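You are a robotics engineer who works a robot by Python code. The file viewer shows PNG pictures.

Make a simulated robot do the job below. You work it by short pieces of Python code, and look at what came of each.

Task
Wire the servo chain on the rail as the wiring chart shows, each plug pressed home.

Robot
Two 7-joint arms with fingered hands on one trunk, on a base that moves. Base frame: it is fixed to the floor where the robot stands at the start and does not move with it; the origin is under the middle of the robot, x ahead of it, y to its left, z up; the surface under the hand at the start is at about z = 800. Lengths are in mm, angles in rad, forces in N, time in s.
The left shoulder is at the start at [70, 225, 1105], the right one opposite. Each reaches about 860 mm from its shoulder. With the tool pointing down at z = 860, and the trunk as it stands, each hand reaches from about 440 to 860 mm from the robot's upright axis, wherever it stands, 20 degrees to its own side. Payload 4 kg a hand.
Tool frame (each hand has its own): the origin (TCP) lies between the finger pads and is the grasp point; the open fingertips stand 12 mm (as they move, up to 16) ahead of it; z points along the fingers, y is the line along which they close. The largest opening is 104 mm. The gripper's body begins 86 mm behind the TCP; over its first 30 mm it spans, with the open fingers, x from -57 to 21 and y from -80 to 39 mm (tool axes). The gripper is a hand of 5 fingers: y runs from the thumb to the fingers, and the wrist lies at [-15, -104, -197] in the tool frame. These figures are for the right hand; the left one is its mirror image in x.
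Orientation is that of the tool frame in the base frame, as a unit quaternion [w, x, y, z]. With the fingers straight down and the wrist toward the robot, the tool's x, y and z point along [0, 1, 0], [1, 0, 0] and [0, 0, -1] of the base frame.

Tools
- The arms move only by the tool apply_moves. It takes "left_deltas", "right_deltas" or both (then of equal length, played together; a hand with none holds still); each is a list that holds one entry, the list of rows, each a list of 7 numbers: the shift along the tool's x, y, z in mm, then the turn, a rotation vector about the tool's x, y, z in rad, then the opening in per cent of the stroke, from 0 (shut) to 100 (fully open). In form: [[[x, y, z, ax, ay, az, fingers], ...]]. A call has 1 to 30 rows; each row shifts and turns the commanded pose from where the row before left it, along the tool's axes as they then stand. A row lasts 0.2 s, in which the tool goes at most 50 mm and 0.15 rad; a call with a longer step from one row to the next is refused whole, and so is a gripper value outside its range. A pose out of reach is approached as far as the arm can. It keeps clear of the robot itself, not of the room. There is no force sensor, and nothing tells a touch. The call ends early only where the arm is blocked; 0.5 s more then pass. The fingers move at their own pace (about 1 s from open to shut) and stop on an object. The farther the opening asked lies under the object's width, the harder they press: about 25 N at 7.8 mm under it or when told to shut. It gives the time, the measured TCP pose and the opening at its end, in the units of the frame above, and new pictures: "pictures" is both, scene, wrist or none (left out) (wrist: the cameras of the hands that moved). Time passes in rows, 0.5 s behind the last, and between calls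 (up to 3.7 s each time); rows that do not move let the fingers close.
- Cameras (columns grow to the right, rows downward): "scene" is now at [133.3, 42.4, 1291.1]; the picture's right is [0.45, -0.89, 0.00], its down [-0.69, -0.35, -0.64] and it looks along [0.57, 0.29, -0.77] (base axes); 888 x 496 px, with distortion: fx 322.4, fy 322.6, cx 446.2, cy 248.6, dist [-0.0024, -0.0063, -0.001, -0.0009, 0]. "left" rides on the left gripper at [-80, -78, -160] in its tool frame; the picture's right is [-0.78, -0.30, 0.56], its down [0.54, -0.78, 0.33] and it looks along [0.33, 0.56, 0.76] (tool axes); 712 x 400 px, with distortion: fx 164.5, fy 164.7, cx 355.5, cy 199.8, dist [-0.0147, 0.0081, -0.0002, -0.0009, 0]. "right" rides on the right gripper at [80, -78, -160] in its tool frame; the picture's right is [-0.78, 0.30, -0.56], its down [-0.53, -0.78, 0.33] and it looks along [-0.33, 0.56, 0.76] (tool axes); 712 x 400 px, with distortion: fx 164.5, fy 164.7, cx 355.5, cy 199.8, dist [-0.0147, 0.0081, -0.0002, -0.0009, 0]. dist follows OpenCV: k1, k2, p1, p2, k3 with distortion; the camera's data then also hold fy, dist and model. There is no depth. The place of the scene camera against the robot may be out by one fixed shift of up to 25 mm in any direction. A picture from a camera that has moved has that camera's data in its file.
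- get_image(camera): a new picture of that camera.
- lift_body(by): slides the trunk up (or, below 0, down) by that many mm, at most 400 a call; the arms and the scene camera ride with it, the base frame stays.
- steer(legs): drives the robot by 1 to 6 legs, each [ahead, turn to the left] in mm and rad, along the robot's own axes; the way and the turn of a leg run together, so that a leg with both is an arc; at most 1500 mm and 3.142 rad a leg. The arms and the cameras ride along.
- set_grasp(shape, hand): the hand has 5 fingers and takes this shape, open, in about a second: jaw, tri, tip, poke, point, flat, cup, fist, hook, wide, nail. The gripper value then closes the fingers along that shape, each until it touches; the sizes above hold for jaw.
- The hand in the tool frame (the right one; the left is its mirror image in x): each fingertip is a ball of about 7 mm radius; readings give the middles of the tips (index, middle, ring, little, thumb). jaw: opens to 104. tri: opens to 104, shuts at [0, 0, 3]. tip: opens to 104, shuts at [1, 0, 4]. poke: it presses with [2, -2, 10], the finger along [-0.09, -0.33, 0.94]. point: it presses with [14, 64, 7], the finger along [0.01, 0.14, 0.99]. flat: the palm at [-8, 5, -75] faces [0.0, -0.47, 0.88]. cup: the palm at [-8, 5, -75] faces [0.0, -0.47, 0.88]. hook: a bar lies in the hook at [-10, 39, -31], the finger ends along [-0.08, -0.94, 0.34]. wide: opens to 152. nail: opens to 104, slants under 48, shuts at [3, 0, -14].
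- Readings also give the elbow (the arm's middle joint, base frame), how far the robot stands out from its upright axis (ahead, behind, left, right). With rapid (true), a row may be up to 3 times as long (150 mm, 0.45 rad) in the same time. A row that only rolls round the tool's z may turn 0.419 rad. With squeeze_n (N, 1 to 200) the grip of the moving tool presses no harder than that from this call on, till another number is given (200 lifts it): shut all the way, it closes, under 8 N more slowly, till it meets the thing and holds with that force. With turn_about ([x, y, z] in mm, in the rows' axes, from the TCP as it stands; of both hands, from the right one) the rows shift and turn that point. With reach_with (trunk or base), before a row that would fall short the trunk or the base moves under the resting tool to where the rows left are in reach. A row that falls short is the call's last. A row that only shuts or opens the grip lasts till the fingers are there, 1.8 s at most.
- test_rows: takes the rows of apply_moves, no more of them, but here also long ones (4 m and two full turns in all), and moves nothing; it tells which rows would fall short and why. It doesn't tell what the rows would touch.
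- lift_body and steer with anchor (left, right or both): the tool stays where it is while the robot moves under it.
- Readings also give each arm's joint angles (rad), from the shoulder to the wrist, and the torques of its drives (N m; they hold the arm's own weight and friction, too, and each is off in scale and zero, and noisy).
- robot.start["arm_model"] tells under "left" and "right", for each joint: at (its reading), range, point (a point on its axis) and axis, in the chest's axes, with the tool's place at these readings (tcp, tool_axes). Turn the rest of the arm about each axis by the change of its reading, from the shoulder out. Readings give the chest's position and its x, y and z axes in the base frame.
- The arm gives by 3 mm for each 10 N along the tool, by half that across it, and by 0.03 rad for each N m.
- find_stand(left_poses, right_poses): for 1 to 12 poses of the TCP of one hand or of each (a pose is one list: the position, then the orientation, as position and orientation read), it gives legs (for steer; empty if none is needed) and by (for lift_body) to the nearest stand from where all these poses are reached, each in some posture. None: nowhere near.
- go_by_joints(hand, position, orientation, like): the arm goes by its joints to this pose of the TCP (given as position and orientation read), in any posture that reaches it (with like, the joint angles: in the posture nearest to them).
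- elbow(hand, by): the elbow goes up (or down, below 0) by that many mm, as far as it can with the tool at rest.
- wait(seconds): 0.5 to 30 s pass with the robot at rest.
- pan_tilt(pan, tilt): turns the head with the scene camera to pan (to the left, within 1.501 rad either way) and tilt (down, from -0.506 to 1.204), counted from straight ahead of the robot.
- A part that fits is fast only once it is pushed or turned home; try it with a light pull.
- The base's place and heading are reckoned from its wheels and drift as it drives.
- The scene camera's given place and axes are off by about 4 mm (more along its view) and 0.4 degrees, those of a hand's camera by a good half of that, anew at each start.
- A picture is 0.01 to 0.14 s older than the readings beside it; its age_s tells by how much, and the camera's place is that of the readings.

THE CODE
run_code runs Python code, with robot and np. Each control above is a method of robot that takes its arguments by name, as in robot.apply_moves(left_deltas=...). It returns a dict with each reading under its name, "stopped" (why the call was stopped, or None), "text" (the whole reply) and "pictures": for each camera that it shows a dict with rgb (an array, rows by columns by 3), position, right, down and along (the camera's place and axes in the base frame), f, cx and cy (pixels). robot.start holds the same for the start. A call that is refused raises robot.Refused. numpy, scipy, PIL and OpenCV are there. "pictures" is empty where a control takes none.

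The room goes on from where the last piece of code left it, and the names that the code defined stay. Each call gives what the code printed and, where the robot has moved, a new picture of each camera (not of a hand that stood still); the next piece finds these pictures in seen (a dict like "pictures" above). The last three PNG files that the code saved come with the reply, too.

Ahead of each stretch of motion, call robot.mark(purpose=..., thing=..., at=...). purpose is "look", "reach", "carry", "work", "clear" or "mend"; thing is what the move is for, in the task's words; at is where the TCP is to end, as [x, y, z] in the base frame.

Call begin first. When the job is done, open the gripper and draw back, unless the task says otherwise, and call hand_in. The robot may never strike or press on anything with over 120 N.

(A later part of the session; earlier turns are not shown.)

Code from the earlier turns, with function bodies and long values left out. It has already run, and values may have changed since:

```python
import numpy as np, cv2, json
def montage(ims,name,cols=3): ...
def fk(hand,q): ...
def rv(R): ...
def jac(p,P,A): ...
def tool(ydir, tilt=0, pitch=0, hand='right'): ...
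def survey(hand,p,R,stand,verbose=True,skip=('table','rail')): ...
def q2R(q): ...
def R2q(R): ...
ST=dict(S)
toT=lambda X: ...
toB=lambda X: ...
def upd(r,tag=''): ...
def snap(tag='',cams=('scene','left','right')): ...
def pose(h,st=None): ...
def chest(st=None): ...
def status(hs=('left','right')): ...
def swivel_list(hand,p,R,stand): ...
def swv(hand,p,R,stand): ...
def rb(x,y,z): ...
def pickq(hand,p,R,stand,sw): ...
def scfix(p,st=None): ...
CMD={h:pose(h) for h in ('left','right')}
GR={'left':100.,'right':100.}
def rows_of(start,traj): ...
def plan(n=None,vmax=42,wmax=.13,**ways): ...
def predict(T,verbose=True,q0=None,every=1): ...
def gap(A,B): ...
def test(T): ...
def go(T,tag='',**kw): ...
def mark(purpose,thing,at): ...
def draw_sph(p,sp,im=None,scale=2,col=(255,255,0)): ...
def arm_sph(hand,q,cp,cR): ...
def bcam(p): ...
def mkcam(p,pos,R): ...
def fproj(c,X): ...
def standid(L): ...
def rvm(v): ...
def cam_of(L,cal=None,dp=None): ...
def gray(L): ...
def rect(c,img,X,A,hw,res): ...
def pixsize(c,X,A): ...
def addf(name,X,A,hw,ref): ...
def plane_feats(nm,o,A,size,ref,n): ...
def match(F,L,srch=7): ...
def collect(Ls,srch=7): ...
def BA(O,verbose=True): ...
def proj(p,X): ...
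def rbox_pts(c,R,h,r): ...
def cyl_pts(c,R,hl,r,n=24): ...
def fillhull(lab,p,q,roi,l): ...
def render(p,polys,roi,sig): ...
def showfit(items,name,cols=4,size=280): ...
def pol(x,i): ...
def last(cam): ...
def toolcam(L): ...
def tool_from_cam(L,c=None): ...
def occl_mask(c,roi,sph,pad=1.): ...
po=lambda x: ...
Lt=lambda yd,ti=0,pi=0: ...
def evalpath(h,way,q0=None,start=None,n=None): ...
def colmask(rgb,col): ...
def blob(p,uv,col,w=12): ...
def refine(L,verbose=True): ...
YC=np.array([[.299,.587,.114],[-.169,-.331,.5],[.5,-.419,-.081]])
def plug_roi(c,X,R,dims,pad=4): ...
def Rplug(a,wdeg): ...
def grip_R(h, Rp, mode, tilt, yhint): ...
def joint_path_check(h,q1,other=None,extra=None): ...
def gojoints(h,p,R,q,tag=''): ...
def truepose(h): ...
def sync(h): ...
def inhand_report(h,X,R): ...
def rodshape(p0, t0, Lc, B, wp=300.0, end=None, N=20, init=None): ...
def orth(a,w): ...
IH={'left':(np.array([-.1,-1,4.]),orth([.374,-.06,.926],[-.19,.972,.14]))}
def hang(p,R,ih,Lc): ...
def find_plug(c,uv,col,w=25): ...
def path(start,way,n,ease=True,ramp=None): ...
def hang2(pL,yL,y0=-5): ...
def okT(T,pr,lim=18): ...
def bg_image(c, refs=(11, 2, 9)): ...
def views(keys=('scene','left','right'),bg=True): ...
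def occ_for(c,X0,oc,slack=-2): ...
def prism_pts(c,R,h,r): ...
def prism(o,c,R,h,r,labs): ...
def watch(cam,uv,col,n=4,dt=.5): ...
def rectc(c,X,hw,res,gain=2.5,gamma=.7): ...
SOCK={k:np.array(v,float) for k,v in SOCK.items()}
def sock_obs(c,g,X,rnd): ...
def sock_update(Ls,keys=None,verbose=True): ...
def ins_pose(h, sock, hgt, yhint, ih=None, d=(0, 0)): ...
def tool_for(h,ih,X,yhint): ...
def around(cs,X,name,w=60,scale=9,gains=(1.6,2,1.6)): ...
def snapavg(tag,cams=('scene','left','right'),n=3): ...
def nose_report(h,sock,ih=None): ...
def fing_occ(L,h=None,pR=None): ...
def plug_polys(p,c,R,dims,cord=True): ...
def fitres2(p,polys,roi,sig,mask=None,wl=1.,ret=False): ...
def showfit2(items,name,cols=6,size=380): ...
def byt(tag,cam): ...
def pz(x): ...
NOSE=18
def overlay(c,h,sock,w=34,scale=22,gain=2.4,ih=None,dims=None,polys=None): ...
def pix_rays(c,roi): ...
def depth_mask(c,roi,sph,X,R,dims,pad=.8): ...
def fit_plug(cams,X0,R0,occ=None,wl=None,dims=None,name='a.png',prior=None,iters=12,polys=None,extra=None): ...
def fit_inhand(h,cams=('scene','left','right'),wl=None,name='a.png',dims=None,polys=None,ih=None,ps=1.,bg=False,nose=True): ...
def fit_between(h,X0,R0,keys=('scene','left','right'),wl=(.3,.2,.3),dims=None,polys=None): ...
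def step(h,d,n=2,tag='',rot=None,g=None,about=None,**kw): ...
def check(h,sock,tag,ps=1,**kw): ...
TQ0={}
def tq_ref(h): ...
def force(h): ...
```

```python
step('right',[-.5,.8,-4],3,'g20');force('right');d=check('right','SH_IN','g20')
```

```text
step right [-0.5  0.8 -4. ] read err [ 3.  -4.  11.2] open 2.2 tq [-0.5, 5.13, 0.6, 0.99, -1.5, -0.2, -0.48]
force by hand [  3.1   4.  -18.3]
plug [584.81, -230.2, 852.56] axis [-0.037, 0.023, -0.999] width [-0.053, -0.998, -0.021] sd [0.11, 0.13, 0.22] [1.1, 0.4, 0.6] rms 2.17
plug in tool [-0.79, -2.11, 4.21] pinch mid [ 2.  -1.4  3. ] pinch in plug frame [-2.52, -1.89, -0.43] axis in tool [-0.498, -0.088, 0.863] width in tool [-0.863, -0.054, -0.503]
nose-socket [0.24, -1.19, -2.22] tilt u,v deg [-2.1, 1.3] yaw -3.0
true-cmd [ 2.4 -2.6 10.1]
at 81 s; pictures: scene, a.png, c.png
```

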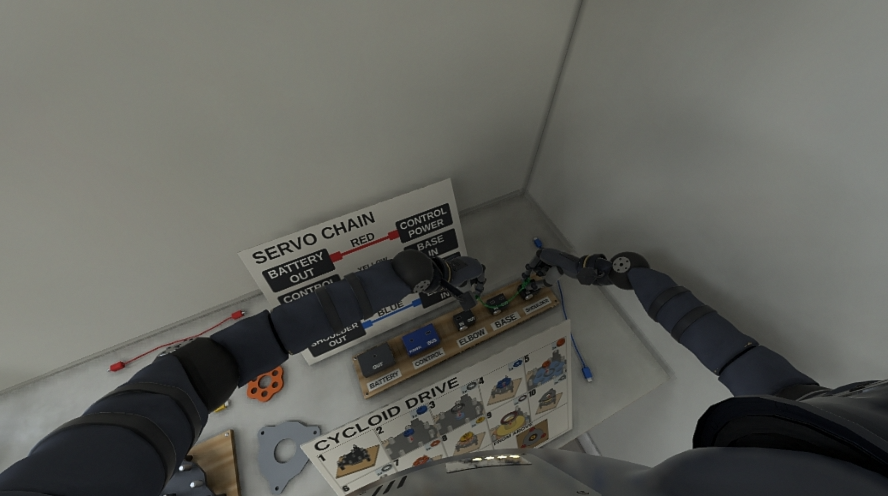

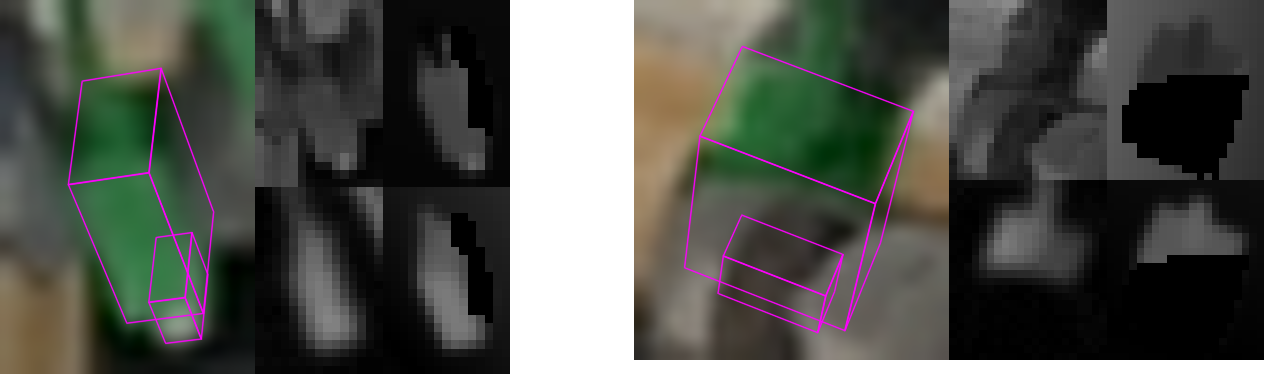

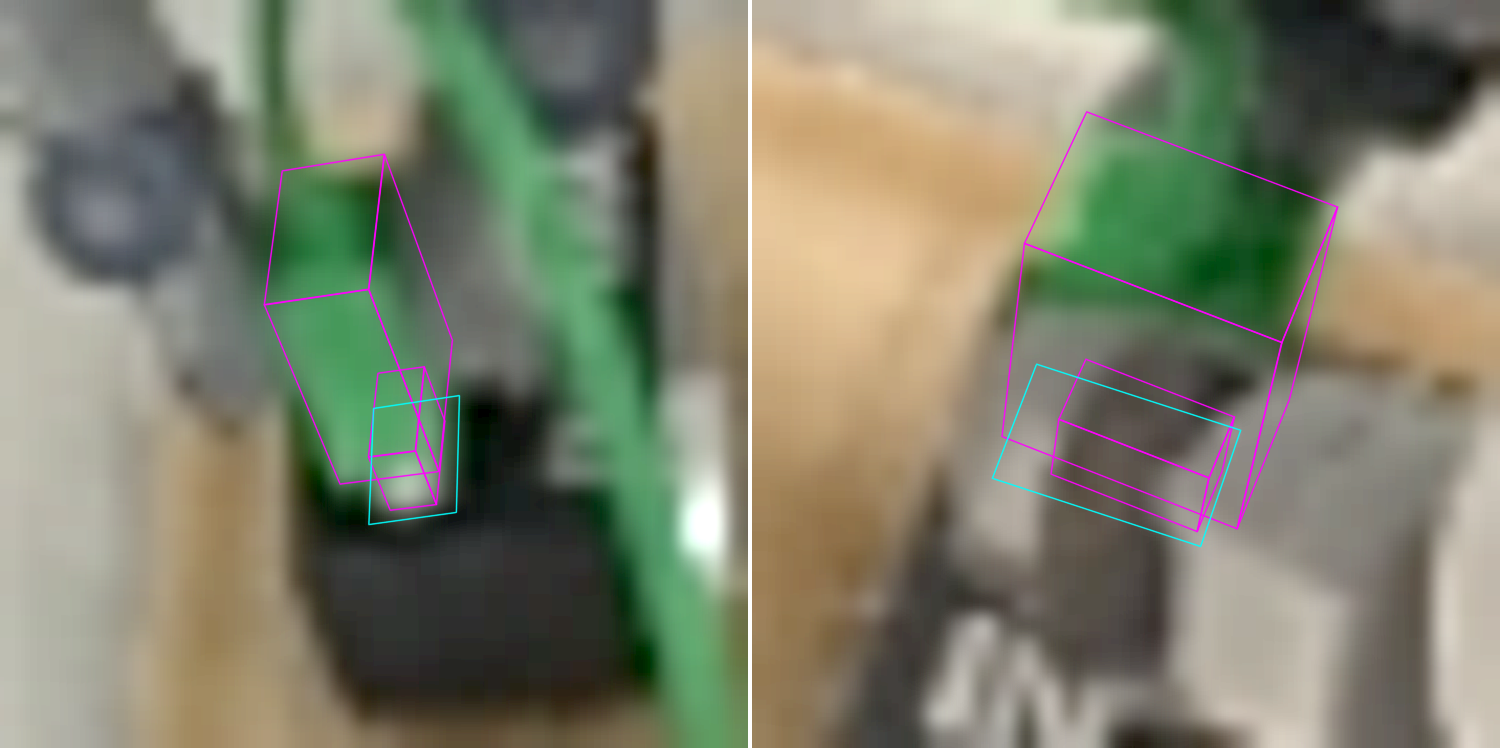

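```python
def profile(L,X,R,k=10):
    c=cam_of(L);top=X-R[:,0]*11;pts_=[top-R[:,1]*7*np.sign(R[:,1]@(c['position']-X)),top+R[:,1]*7*np.sign(R[:,1]@(c['position']-X)),X+R[:,0]*11+R[:,1]*7*np.sign(R[:,1]@(c['position']-X)),X+R[:,0]*18+R[:,1]*4.5*np.sign(R[:,1]@(c['position']-X))]
    return proj(c,np.array(pts_))
ims=[]
for tg in ('g15','g16','g17','g18','g19','g20'):
    L=byt(tg,'left');c=cam_of(L);uv=proj(c,SOCK['SH_IN']+[0,0,20]);x0,y0=int(uv[0])-8,int(uv[1])-16
    a=L['p']['rgb'][y0:y0+30,x0:x0+16]
    ims.append(cv2.resize((np.clip(a/255*2.6,0,1)**.8*255).astype(np.uint8),None,fx=17,fy=17,interpolation=cv2.INTER_NEAREST))
    if tg=='g17':
        print(x0,y0,c['position'],proj(c,SOCK['SH_IN']));print((a@YC[0]).round().astype(int)[5:26,2:14])
montage(ims,'a.png',6)
ims=[]
for tg in ('g14','g15','g17','g20'):
    L=byt(tg,'right');ims.append(cv2.resize((np.clip(L['p']['rgb'][208:248,330:366]/255*2.6,0,1)**.8*255).astype(np.uint8),None,fx=12,fy=12,interpolation=cv2.INTER_CUBIC))
montage(ims,'b.png',4)
```

```text
368 144 [ 528.6  -31.6 1072.1] [378.9 167.3]
[[45 69 70 42 28 59 58 57 60 52 26 14]
 [29 59 69 42 27 57 58 57 58 40 20 17]
 [25 54 70 43 26 51 58 56 53 34 20 22]
 [25 43 54 43 27 44 56 56 49 29 21 23]
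 [23 26 44 48 28 44 54 49 39 25 21 23]
 [19 17 40 45 27 41 32 22 17 20 22 26]
 [24 16 29 25 22 39 16 15 17 20 23 26]
 [28 18 17 16 20 37 18 18 17 21 23 27]
 [30 23 18 15 19 25 28 24 17 22 26 30]
 [32 27 20 16 21 25 34 32 20 21 29 31]
 [36 31 26 21 39 49 50 47 34 22 29 34]
 [35 34 29 30 42 43 41 41 39 29 30 33]
 [36 36 33 32 42 41 39 39 40 32 29 33]
 [36 36 34 32 40 41 41 39 40 34 31 34]
 [35 35 34 32 34 42 41 41 41 38 29 22]
 [36 38 39 37 22 42 42 41 42 41 29  7]
 [37 38 44 40 15 41 43 42 43 43 32  8]
 [43 41 46 40 11 31 44 42 43 43 38 11]
 [43 43 46 41  9 23 45 43 47 46 37 10]
 [42 43 47 39  7  6 32 43 78 71 32  6]
 [41 43 48 36  9  2  6 21 57 58 26  5]]
at 81 s; pictures: a.png, b.png
```

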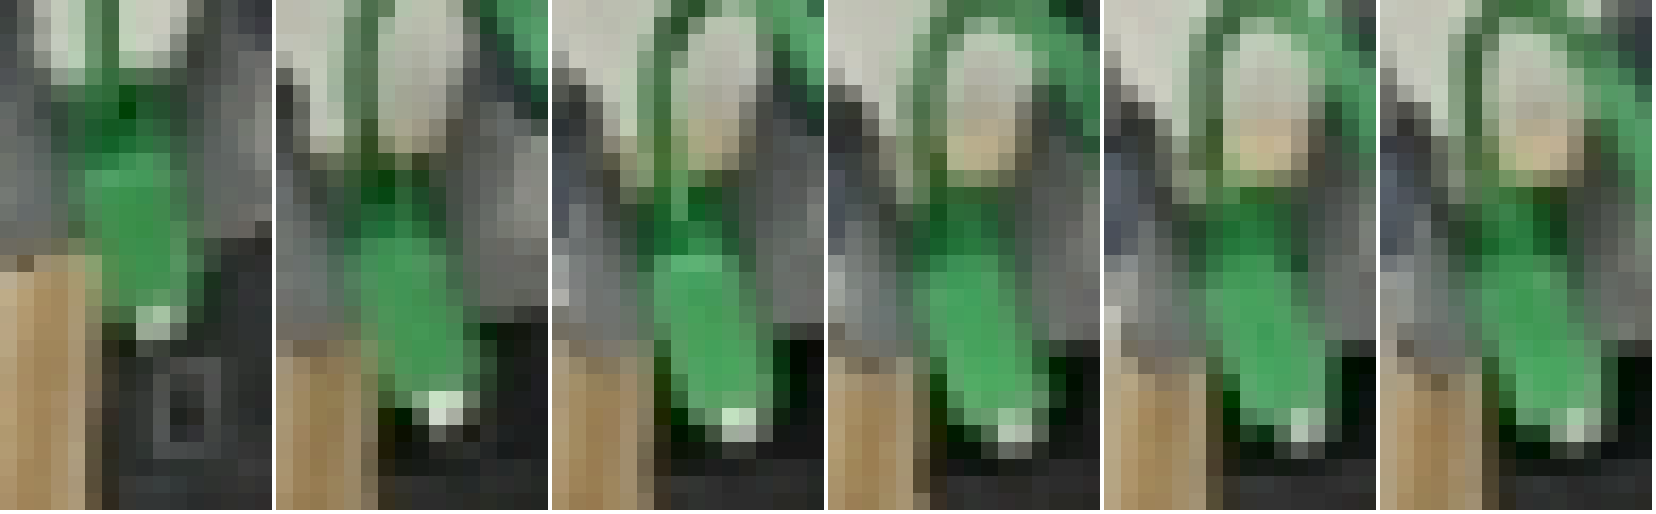

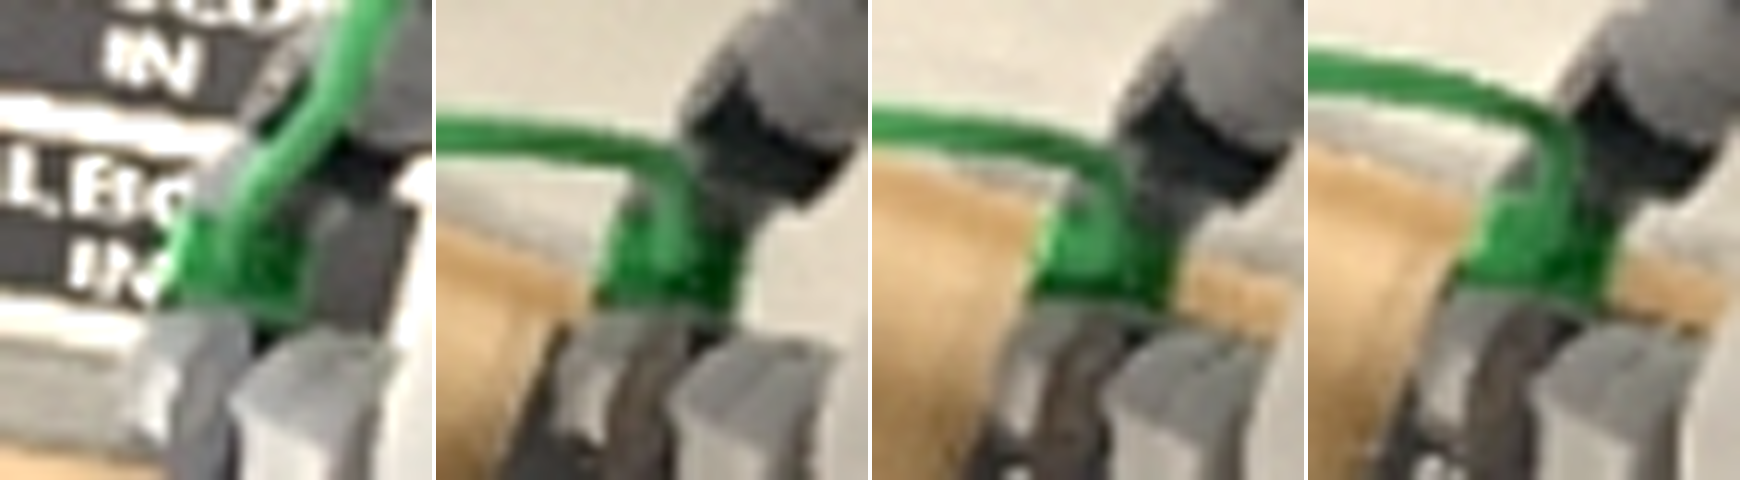

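```python
for tg in ('g16','g17','g18','g19','g20'):
    L=byt(tg,'left');c=cam_of(L);S_=SOCK['SH_IN'];a=L['p']['rgb']
    print(tg,'centre',np.round(proj(c,S_),2).tolist(),'hole near edge',np.round(proj(c,S_+[0,4.8,0]),2).tolist(),'tool',np.round(tool_from_cam(byt(tg,'right'))[0],2).tolist())
    print(np.hstack([(a[164:173,374:383]@YC[0]).round().astype(int),np.full((9,1),-1),a[164:173,374:383,0].astype(int)]))
```

```text
g16 centre [378.88, 167.27] hole near edge [378.82, 169.35] tool [587.45, -228.86, 864.25]
[[39 37 37 37 37 28 13  5  5 -1 27 20 18 18 21 18  8  3  5]
 [37 39 37 38 38 31 17  7  7 -1 27 22 19 20 22 20 12  5  6]
 [29 39 37 41 41 25 14  7  6 -1 21 25 23 27 29 17 10  5  5]
 [22 32 51 79 74 33 12  7  7 -1 17 23 42 72 69 30 10  6  6]
 [ 7  4 25 78 60 19 10  7  7 -1  6  0 22 76 59 19 10  7  7]
 [ 6  2  6 27 15  6 11  8  7 -1  7  2  5 27 15  6 11  7  6]
 [ 6  3  5  9 10 12  9  6  6 -1  7  3  4  9 10 11  8  5  6]
 [ 8  5  6  7  8  8 10 10 11 -1  9  5  5  6  7  7 10  9 10]
 [13 13 12 12 10 10 12 11 11 -1 15 13 12 11  9  9 11 11 10]]
g17 centre [378.86, 167.28] hole near edge [378.8, 169.36] tool [585.82, -229.52, 861.03]
[[22 42 42 41 42 41 29  7  1 -1 13 26 21 19 21 23 18  2  0]
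 [15 41 43 42 43 43 32  8  1 -1  8 26 23 20 21 24 19  1  0]
 [11 31 44 42 43 43 38 11  2 -1  7 18 25 21 22 25 25  3  0]
 [ 9 23 45 43 47 46 37 10  2 -1  7 13 29 26 31 32 27  5  0]
 [ 7  6 32 43 78 71 32  6  3 -1  7  0 22 33 70 65 27  3  2]
 [ 9  2  6 21 57 58 26  5  5 -1 10  0  2 18 54 56 25  4  4]
 [ 8  3  4  7 14 13  6  5  5 -1  9  2  3  5 14 13  6  5  5]
 [ 9  5  6  7  7  8 10 10 10 -1 11  5  5  7  6  8  9 10 10]
 [14 14 14 12 10 11 12 12 11 -1 16 14 13 12 10 11 11 12 11]]
g18 centre [378.67, 167.32] hole near edge [378.61, 169.39] tool [586.37, -230.14, 858.7]
[[36 44 42 42 42 36 22 18 10 -1 22 24 20 19 22 21 14 14  9]
 [25 45 44 43 43 39 22  5  3 -1 14 26 22 20 22 21 11  0  1]
 [13 45 46 45 45 43 32  9  2 -1  4 28 24 22 23 25 20  2  0]
 [ 8 35 47 43 45 45 38 11  3 -1  2 21 28 24 27 30 28  6  1]
 [ 7 23 42 45 61 54 25  3  3 -1  4 14 29 32 50 45 19  0  2]
 [ 6  4 13 28 68 62 27  4  5 -1  6  0  6 22 63 59 25  3  4]
 [ 6  3  3 13 31 26  9  5  6 -1  7  1  1 11 30 26  9  4  5]
 [ 6  5  4  4  6  7  9 10 10 -1  7  5  3  3  6  6  8 10 10]
 [10 12 13 11 10 10 12 11 11 -1 12 12 13 11 10 10 12 11 11]]
g19 centre [378.4, 167.34] hole near edge [378.33, 169.41] tool [586.36, -231.04, 857.62]
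[[42 43 41 41 41 41 27 14 13 -1 25 22 18 20 23 28 20 12 12]
 [37 44 43 42 43 43 20  2  1 -1 23 24 20 20 23 28 11  0  0]
 [22 46 44 42 43 43 18  2  2 -1 10 27 22 21 23 28  9  0  1]
 [ 9 45 45 42 44 44 18  3  3 -1  0 28 25 24 28 31 10  0  2]
 [ 5 33 38 44 65 52 17  2  4 -1  0 21 24 31 55 45 13  0  3]
 [ 4 14  9 30 66 47 14  3  5 -1  2  8  2 24 62 45 12  2  4]
 [ 6  4  3 13 26 16  4  5  5 -1  6  2  1 11 25 16  3  4  4]
 [ 7  5  6  5  6  7  9 11 11 -1  7  4  5  4  5  6  8 11 11]
 [13 15 15 13 11 11 12 13 13 -1 14 14 14 13 11 11 12 13 12]]
g20 centre [378.32, 167.37] hole near edge [378.25, 169.44] tool [586.71, -231.7, 856.67]
[[42 42 40 41 41 38 23 16 14 -1 24 20 18 21 25 28 18 14 14]
 [39 44 44 43 43 42 17  2  2 -1 23 23 21 21 24 29 10  0  1]
 [30 47 44 43 45 46 18  2  2 -1 16 27 22 21 26 32 11  0  1]
 [23 47 45 44 47 45 19  2  3 -1 12 30 26 25 31 34 12  0  2]
 [ 9 42 39 48 66 51 17  2  4 -1  2 29 25 36 56 45 13  0  3]
 [ 3 13 14 45 64 44 13  4  4 -1  0  7  7 40 61 42 12  3  3]
 [ 5  2  2 13 20  9  3  4  5 -1  4  0  0 11 19  8  2  3  4]
 [ 8  5  5  5  6  6  9 10 11 -1  8  4  4  4  5  5  8  9 10]
 [11 13 14 12 10 11 12 13 11 -1 11 12 13 11 10 10 11 12 11]]
at 81 s; pictures: none, as the robot has not moved
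```

```python
mark('mend','green plug caught on the rim of SHOULDER IN',CMD['right'][0]+[0,0,12])
p,R=CMD['right'];pu=p+np.array([.8,-.6,12.])
tipw=pu+R@(np.array([-1.7,-2.5,5.4])+np.array([-.46,-.03,.887])*18)
Q=rvm(np.array([np.radians(-3.5),0,0]));print('nose dir now',R@[-.46,-.03,.887],'after',Q@R@[-.46,-.03,.887])
R2_=Q@R;p2=tipw+Q@(pu-tipw)+[0,-1.3,0]
go({'right':[(p+(pu-p)*.5,R,0),(pu,R,0),(p2,R2_,0)]},'g21');force('right');print(ST['right_fingertips'])
d=check('right','SH_IN','g21')
L=last('left');c=cam_of(L);a=L['p']['rgb'];print(np.round(proj(c,SOCK['SH_IN']),2).tolist());print((a[151:173,372:383]@YC[0]).round().astype(int))
```

```text
nose dir now [ 0.   0.1 -1. ] after [ 0. -0. -1.]
right err [-0.4 -0.6  1.2] deg [ 0.3 -0.   0.1]
t 81.9 chest [ 228.   127.5 1383.8] head -14.3
right p [ 584.7 -230.1  859.9] open 1.6 elbow [ 186.3 -319.3 1137.9] q -0.08 0.74 -0.33 1.55 1.40 -0.63 -0.30 arm 55 rwall hand 54 rwall
force by hand [-2.4 -0.8  1.8]
[[1.4, 8.5, 5.0], [-8.3, -3.5, -58.5], [-24.7, -4.4, -65.6], [-36.9, -6.4, -70.2], [1.1, -9.8, 1.9]]
plug [583.35, -228.19, 854.66] axis [-0.009, -0.006, -1.0] width [-0.028, -1.0, 0.006] sd [0.13, 0.16, 0.25] [1.2, 0.5, 0.7] rms 2.24
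plug in tool [-1.48, -2.05, 4.57] pinch mid [ 1.2 -0.7  3.5] pinch in plug frame [-2.34, -1.92, -1.23] axis in tool [-0.471, -0.046, 0.881] width in tool [-0.881, -0.032, -0.472]
nose-socket [-0.71, 0.3, -0.14] tilt u,v deg [-0.5, -0.4] yaw -1.6
true-cmd [0.1 0.5 0.8]
[379.11, 167.26]
[[71 53 28 51 59 59 58 46 26 21 12]
 [47 43 28 51 61 60 59 41 22 19 19]
 [34 42 29 46 60 59 53 33 20 21 23]
 [30 43 28 38 42 38 31 24 21 23 24]
 [31 40 28 36 19 19 20 21 22 25 27]
 [23 25 22 35 19 17 17 20 22 25 28]
 [17 19 15 29 22 20 16 17 23 25 29]
 [20 18 15 19 22 24 22 20 24 26 29]
 [25 21 23 20 25 32 29 23 27 30 32]
 [30 27 30 36 41 42 37 31 29 33 33]
 [33 29 34 40 41 42 40 37 32 33 34]
 [35 30 39 43 41 40 40 35 31 34 35]
 [37 33 37 43 41 39 40 37 37 27 25]
 [34 36 35 41 41 39 40 40 45 18  6]
 [38 43 27 31 41 40 39 40 44 16  2]
 [43 45 13 17 42 40 39 38 39 26  4]
 [45 45 10  7 40 41 38 38 39 32  7]
 [46 45 10  4 23 37 41 57 46 15  2]
 [47 47 12  3  5 13 32 56 37 11  4]
 [49 46 12  6  4  5 13 17  8  4  6]
 [48 42 11  8  6  5  6  7 10 10 12]
 [47 41 15 14 14 12 11 12 13 12 13]]
at 82 s; pictures: scene, right, a.png, c.png
```

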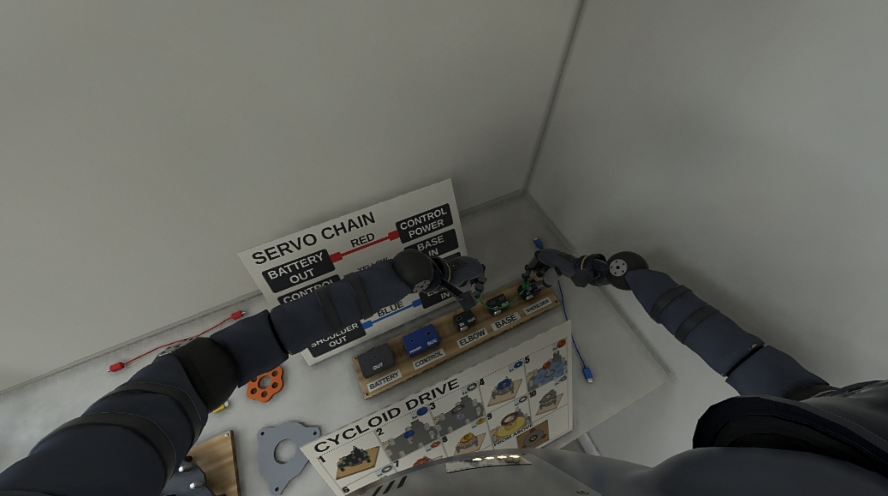

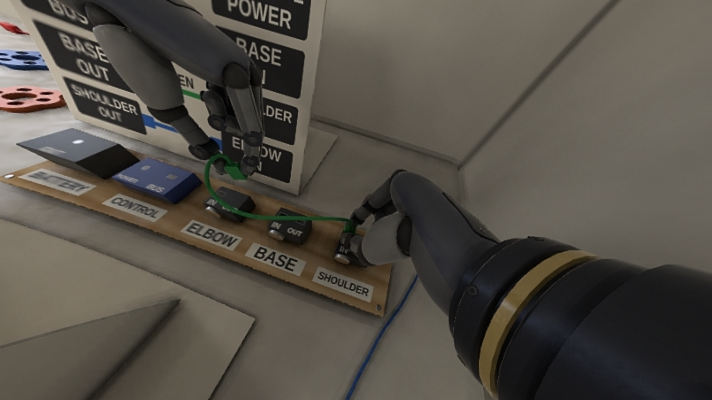

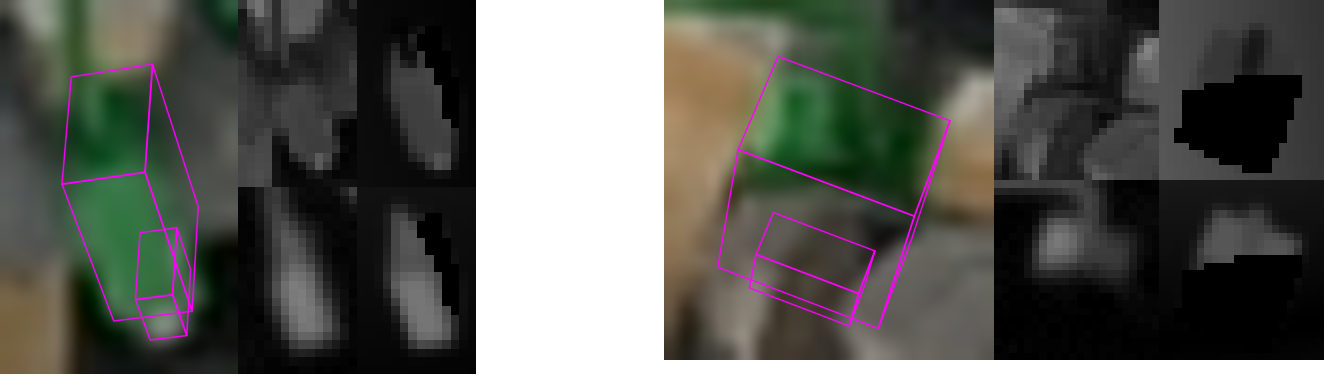

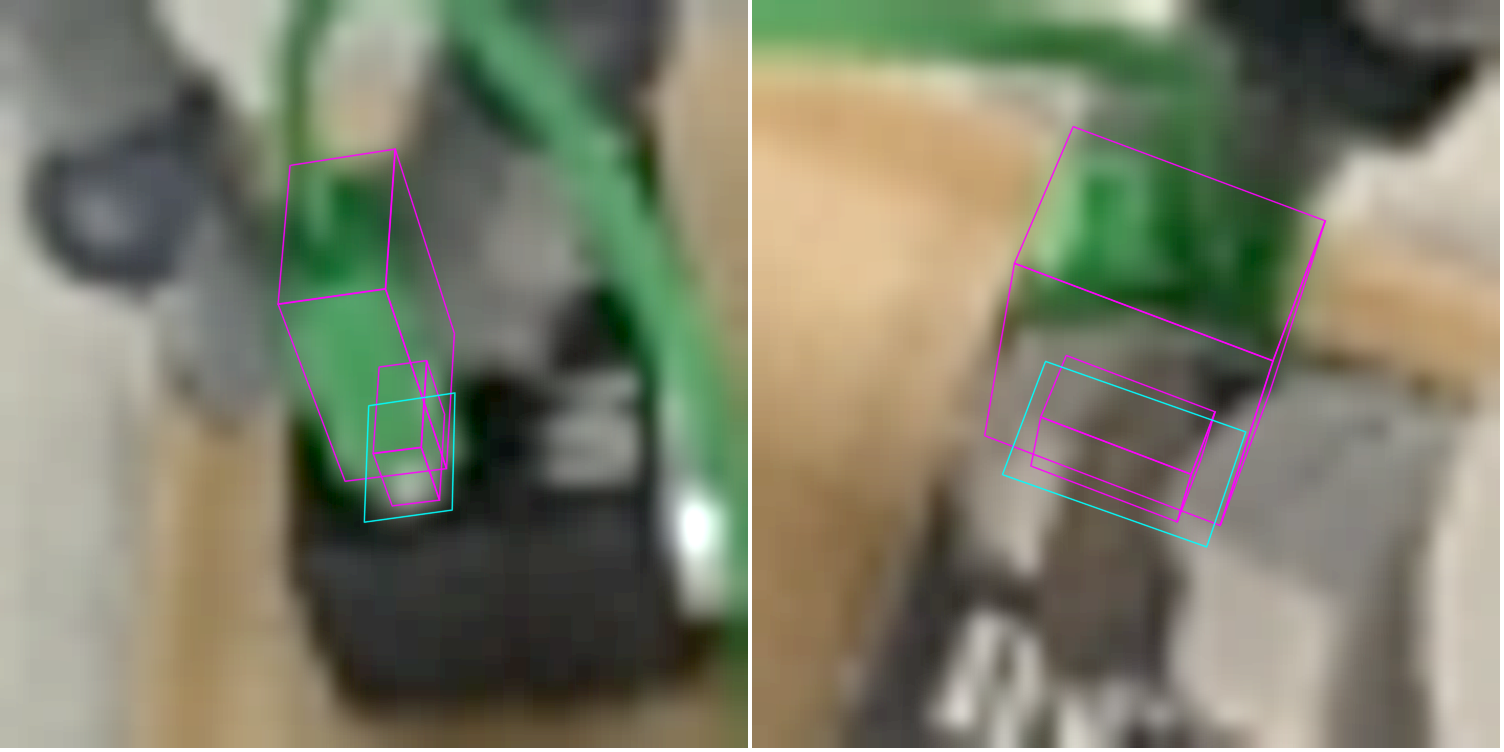

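```python
mark('work','green plug into SHOULDER IN',CMD['right'][0]-[0,0,8])
step('right',[.5,-.3,-2],2,'g22');force('right');d=check('right','SH_IN','g22',name=None);print(truepose('right')[0])
step('right',[0,0,-4],2,'g23');force('right');d=check('right','SH_IN','g23');print(truepose('right')[0])
```

```text
step right [ 0.5 -0.3 -2. ] read err [-0.6 -0.9  2.9] open 1.6 tq [4.76, 8.13, 5.09, 4.06, -0.3, 0.28, -0.28]
force by hand [ 0.5 -0.4 -3.1]
plug [583.4, -228.77, 854.29] axis [-0.01, 0.021, -1.0] width [-0.061, -0.998, -0.02] sd [0.13, 0.16, 0.26] [1.2, 0.5, 0.8] rms 2.18
plug in tool [-1.43, -2.36, 4.7] pinch mid [ 1.4 -1.2  3.2] pinch in plug frame [-2.71, -1.9, -0.96] axis in tool [-0.448, -0.047, 0.893] width in tool [-0.891, -0.065, -0.45]
nose-socket [-0.67, 0.21, -0.51] tilt u,v deg [-0.6, 1.2] yaw -3.5
true-cmd [0.  0.1 2.5]
[ 585.6 -229.7  859.2]
step right [ 0.  0. -4.] read err [ 0.4 -1.3  5.4] open 1.9 tq [3.07, 7.64, 3.93, 2.79, -0.61, -0.02, -0.41]
force by hand [ 0.5  0.2 -7.3]
plug [584.17, -228.41, 853.21] axis [-0.042, -0.007, -0.999] width [-0.015, -1.0, 0.008] sd [0.11, 0.13, 0.2] [1.0, 0.5, 0.6] rms 1.96
plug in tool [-1.01, -1.96, 4.93] pinch mid [ 1.2 -1.   2.8] pinch in plug frame [-3.05, -0.98, -0.64] axis in tool [-0.47, -0.083, 0.879] width in tool [-0.881, -0.019, -0.473]
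nose-socket [-0.49, 0.06, -1.57] tilt u,v deg [-2.4, -0.4] yaw -0.9
true-cmd [0.4 0.  5.4]
[ 585.9 -229.8  858.1]
at 83 s; pictures: scene, a.png, c.png
```

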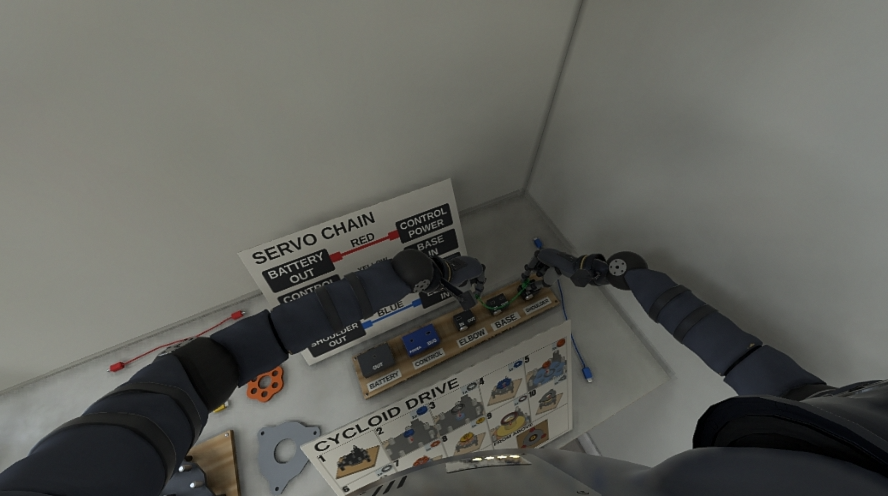

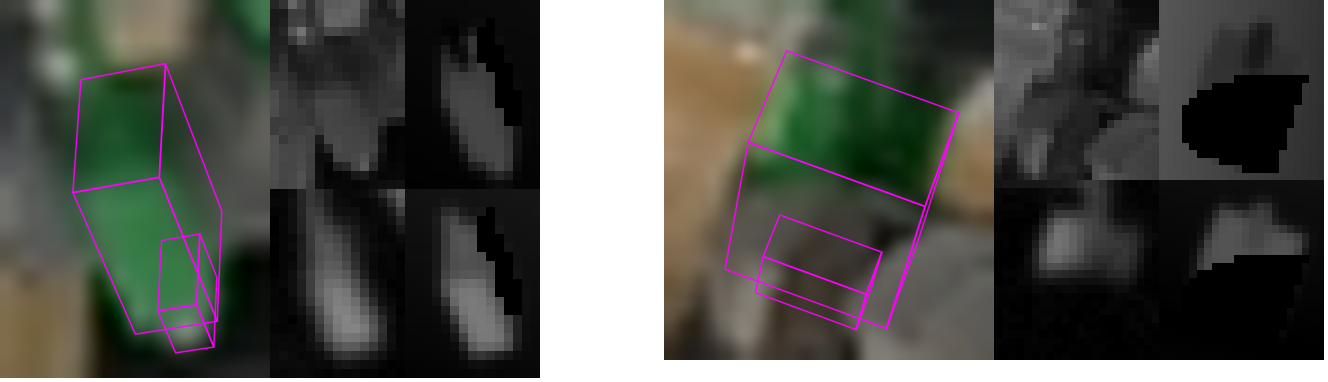

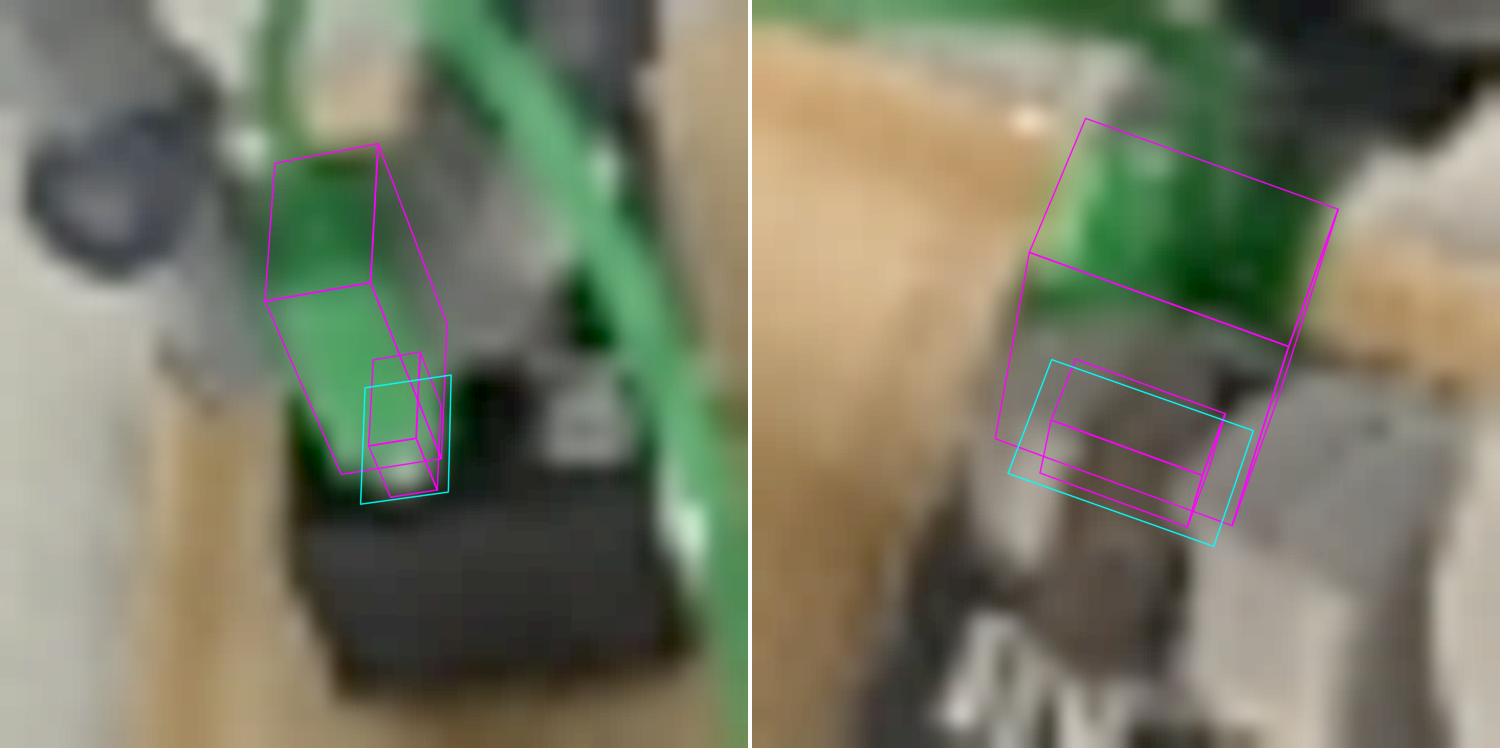

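```python
def tip_cmd(h): p,R=CMD[h];return p+R@(IH[h][0]+IH[h][1][:,0]*NOSE)
def quick(h,sock,tag):
    snap(tag,('left','right'));refine(last(h),False);p,R=truepose(h);print('  tool',np.round(p,2).tolist(),'true-cmd',p-CMD[h][0],np.degrees(rv(R@CMD[h][1].T)));force(h)
c_=tip_cmd('right')
step('right',[0,0,-1],2,'g24',rot=[0,0,np.radians(6)],about=c_);quick('right','SH_IN','g24');d=check('right','SH_IN','g24',name=None)
if d[2]>-3:
    step('right',[0,0,0],4,'g25',rot=[0,0,np.radians(-12)],about=c_);quick('right','SH_IN','g25');d=check('right','SH_IN','g25')
```

```text
step right [ 0.  0. -1.] read err [ 1.3 -1.6  6.3] open 1.9 tq [3.34, 8.13, 3.1, 2.14, -0.88, -0.03, -0.46]
  tool [587.46, -230.4, 857.39] true-cmd [ 1.8 -0.9  5.7] [ 0.3 -0.  -0.1]
force by hand [-0.  -0.2 -8.1]
plug [585.34, -228.83, 852.39] axis [-0.069, -0.066, -0.995] width [-0.025, -0.997, 0.068] sd [0.14, 0.14, 0.27] [1.2, 0.5, 0.7] rms 2.16
plug in tool [-0.71, -2.15, 5.18] pinch mid [ 2.2 -1.2  3.4] pinch in plug frame [-3.14, -1.67, -0.33] axis in tool [-0.512, -0.117, 0.851] width in tool [-0.842, -0.127, -0.525]
nose-socket [0.19, -1.43, -2.32] tilt u,v deg [-4.0, -3.8] yaw -1.4
true-cmd [ 1.8 -0.9  5.7]
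step right [0. 0. 0.] read err [ 1.1 -1.8  4.1] open 1.5 tq [2.08, 8.28, 4.35, 3.8, -0.57, 0.09, -0.26]
  tool [586.46, -230.4, 856.26] true-cmd [ 1.  -0.3  4.5] [ 0.3 -0.1  0. ]
force by hand [-0.8 -0.4 -5.3]
plug [584.63, -228.51, 851.34] axis [-0.077, -0.04, -0.996] width [-0.177, -0.983, 0.053] sd [0.16, 0.19, 0.3] [1.5, 0.7, 0.8] rms 2.28
plug in tool [-0.74, -2.22, 5.06] pinch mid [ 1.1 -0.8  3.3] pinch in plug frame [-2.62, -0.81, -1.07] axis in tool [-0.503, -0.114, 0.857] width in tool [-0.856, -0.073, -0.512]
nose-socket [-0.66, -0.63, -3.39] tilt u,v deg [-4.4, -2.3] yaw -10.2
true-cmd [ 1.  -0.3  4.5]
at 85 s; pictures: scene, right, a.png, c.png
```

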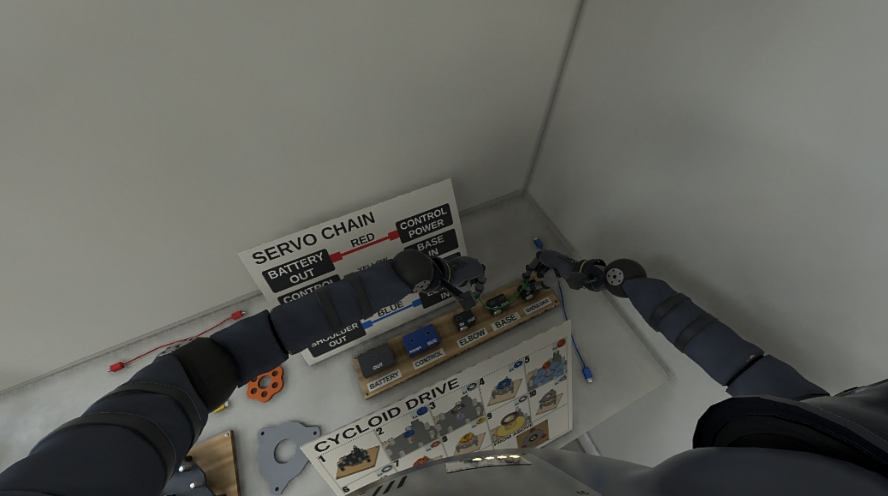

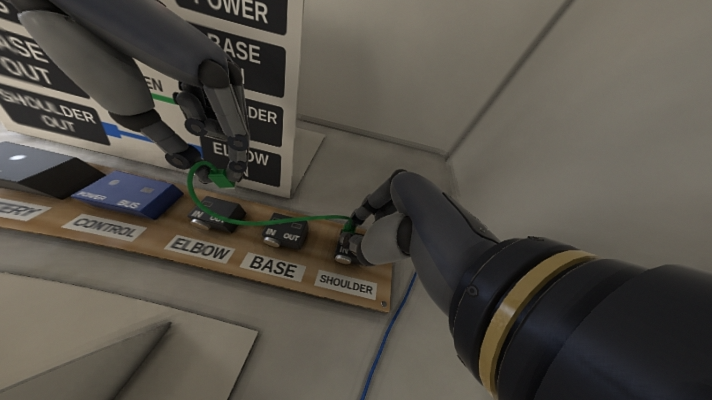

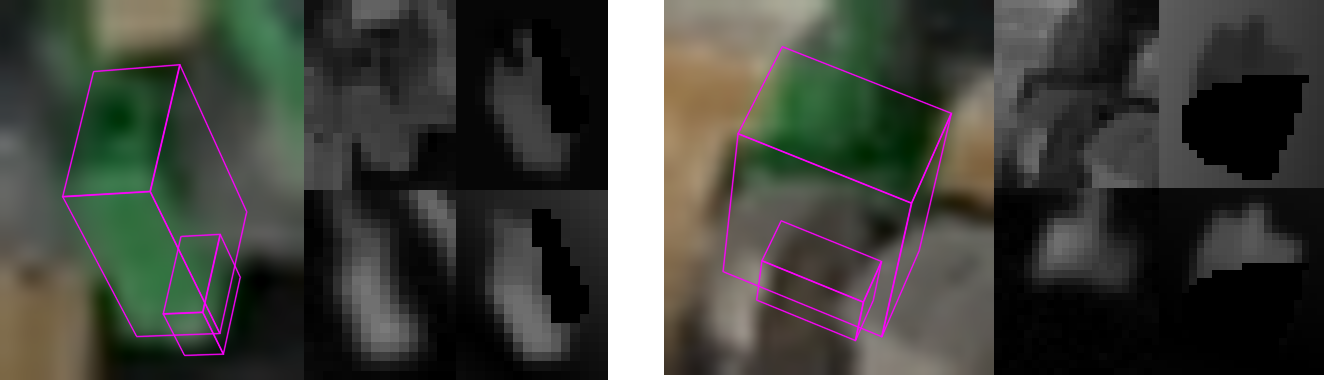

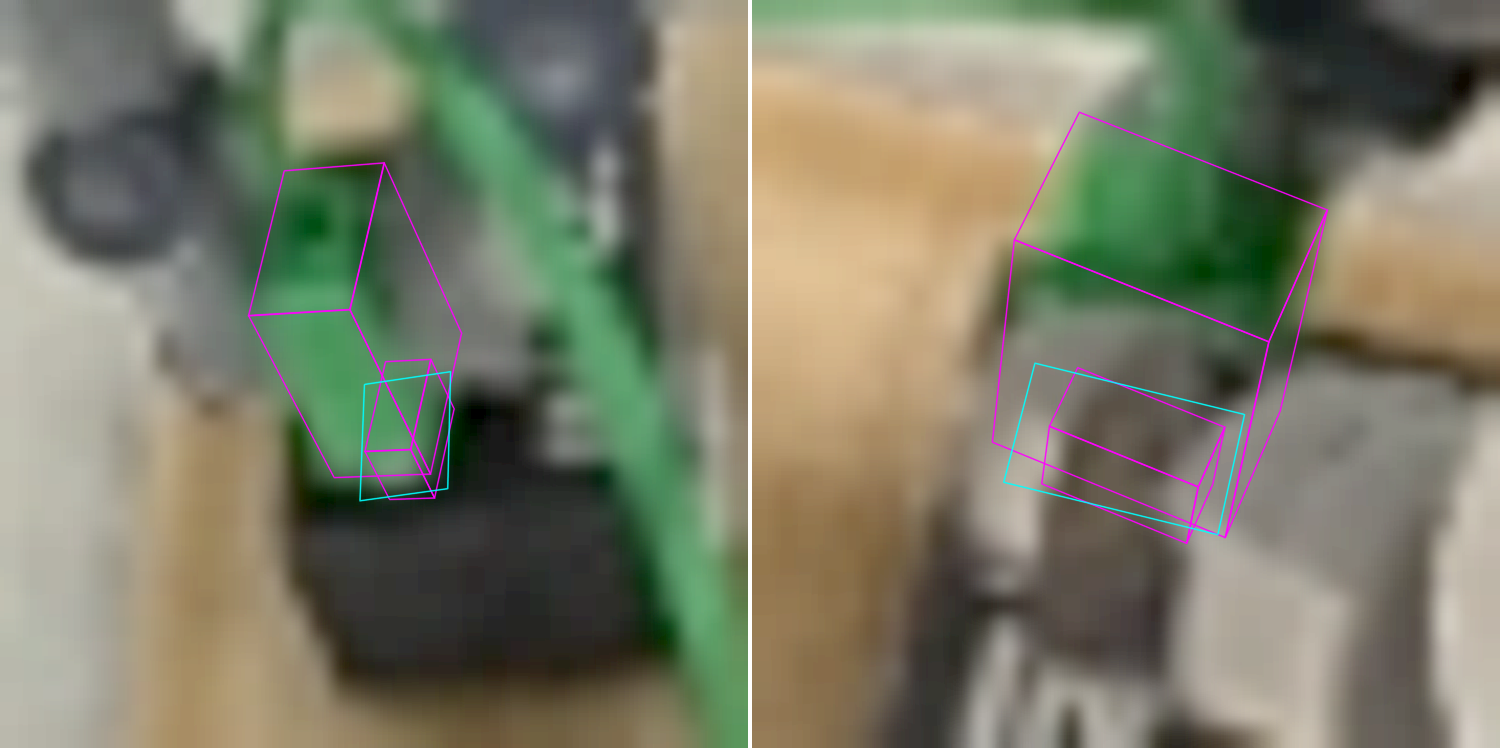

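```python
step('right',[-1.2,0,-5],3,'g26');quick('right','SH_IN','g26');d=check('right','SH_IN','g26')
```

```text
step right [-1.2  0.  -5. ] read err [ 1.8 -1.8  9.1] open 1.6 tq [1.17, 7.29, 2.11, 1.13, -1.06, -0.36, -0.51]
  tool [586.43, -231.14, 855.04] true-cmd [ 2.2 -1.1  8.3] [ 0.3 -0.4  0. ]
force by hand [  2.3   0.7 -14.2]
plug [584.66, -229.11, 850.94] axis [-0.082, -0.003, -0.997] width [-0.109, -0.994, 0.012] sd [0.16, 0.17, 0.28] [1.3, 0.7, 0.7] rms 2.32
plug in tool [-0.23, -2.15, 4.41] pinch mid [ 1.7 -0.8  2.9] pinch in plug frame [-2.36, -1.01, -1.05] axis in tool [-0.471, -0.127, 0.873] width in tool [-0.88, -0.006, -0.476]
nose-socket [-0.71, -0.56, -3.8] tilt u,v deg [-4.7, -0.2] yaw -6.3
true-cmd [ 2.2 -1.1  8.3]
at 86 s; pictures: scene, a.png, c.png
```

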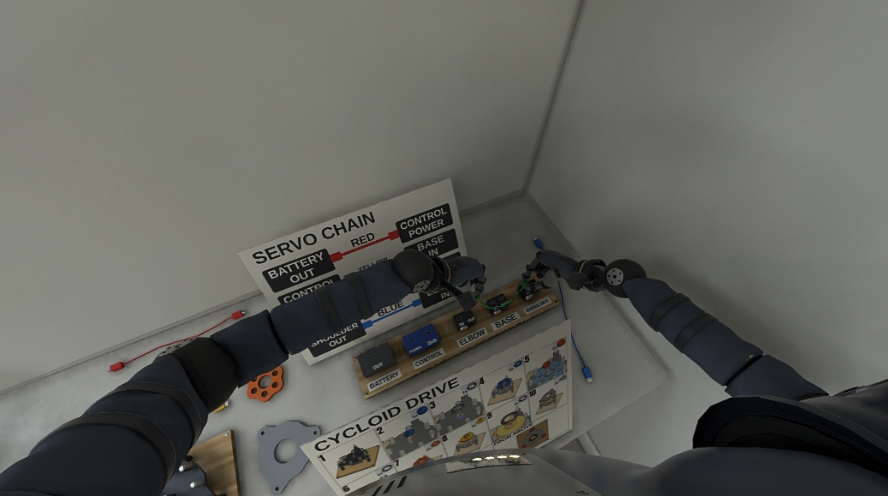

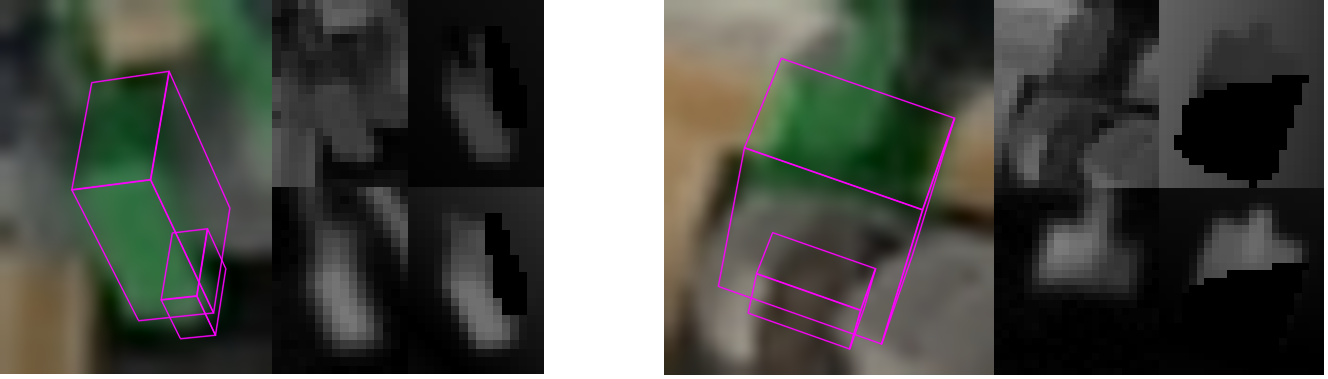

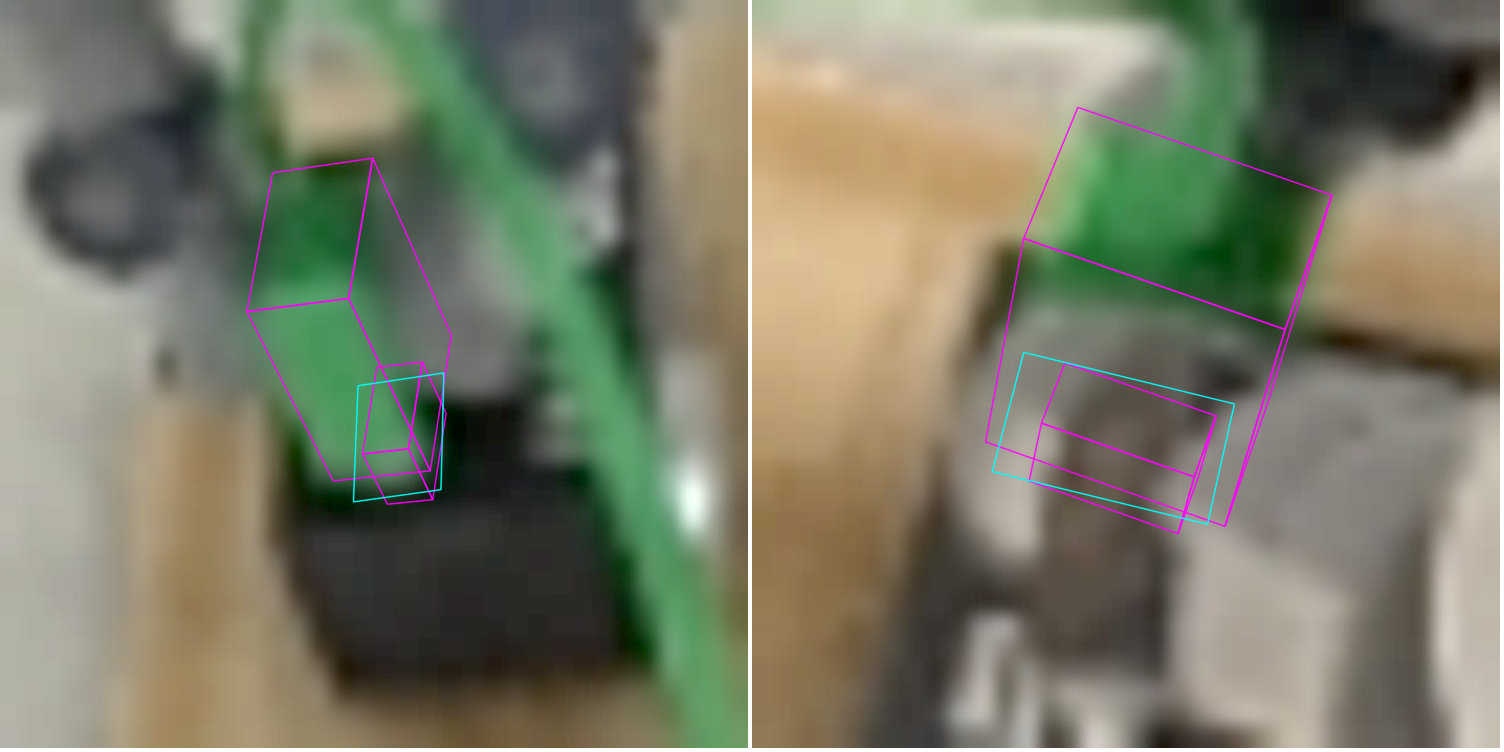

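```python
c_=tip_cmd('right')
step('right',[-.8,.5,0],3,'g27',rot=[0,np.radians(-4.5),0],about=c_);quick('right','SH_IN','g27');d=check('right','SH_IN','g27')
```

```text
step right [-0.8  0.5  0. ] read err [ 0.9 -2.3  5.7] open 1.4 tq [0.19, 7.92, 3.65, 2.55, -0.61, -0.42, -0.39]
  tool [584.14, -230.56, 852.27] true-cmd [ 2.4 -1.   5.4] [ 0.  -0.3  0. ]
force by hand [-3.1  0.1 -6.8]
plug [583.35, -228.41, 848.79] axis [0.001, -0.012, -1.0] width [-0.104, -0.995, 0.011] sd [0.13, 0.13, 0.19] [1.1, 0.6, 0.5] rms 1.79
plug in tool [0.25, -1.42, 3.9] pinch mid [ 1.2 -0.   3.5] pinch in plug frame [-0.99, -0.68, -1.26] axis in tool [-0.474, -0.12, 0.872] width in tool [-0.879, 0.0, -0.477]
nose-socket [-0.53, -0.02, -6.01] tilt u,v deg [0.0, -0.7] yaw -6.0
true-cmd [ 2.4 -1.   5.4]
at 87 s; pictures: scene, right, a.png, c.png
```

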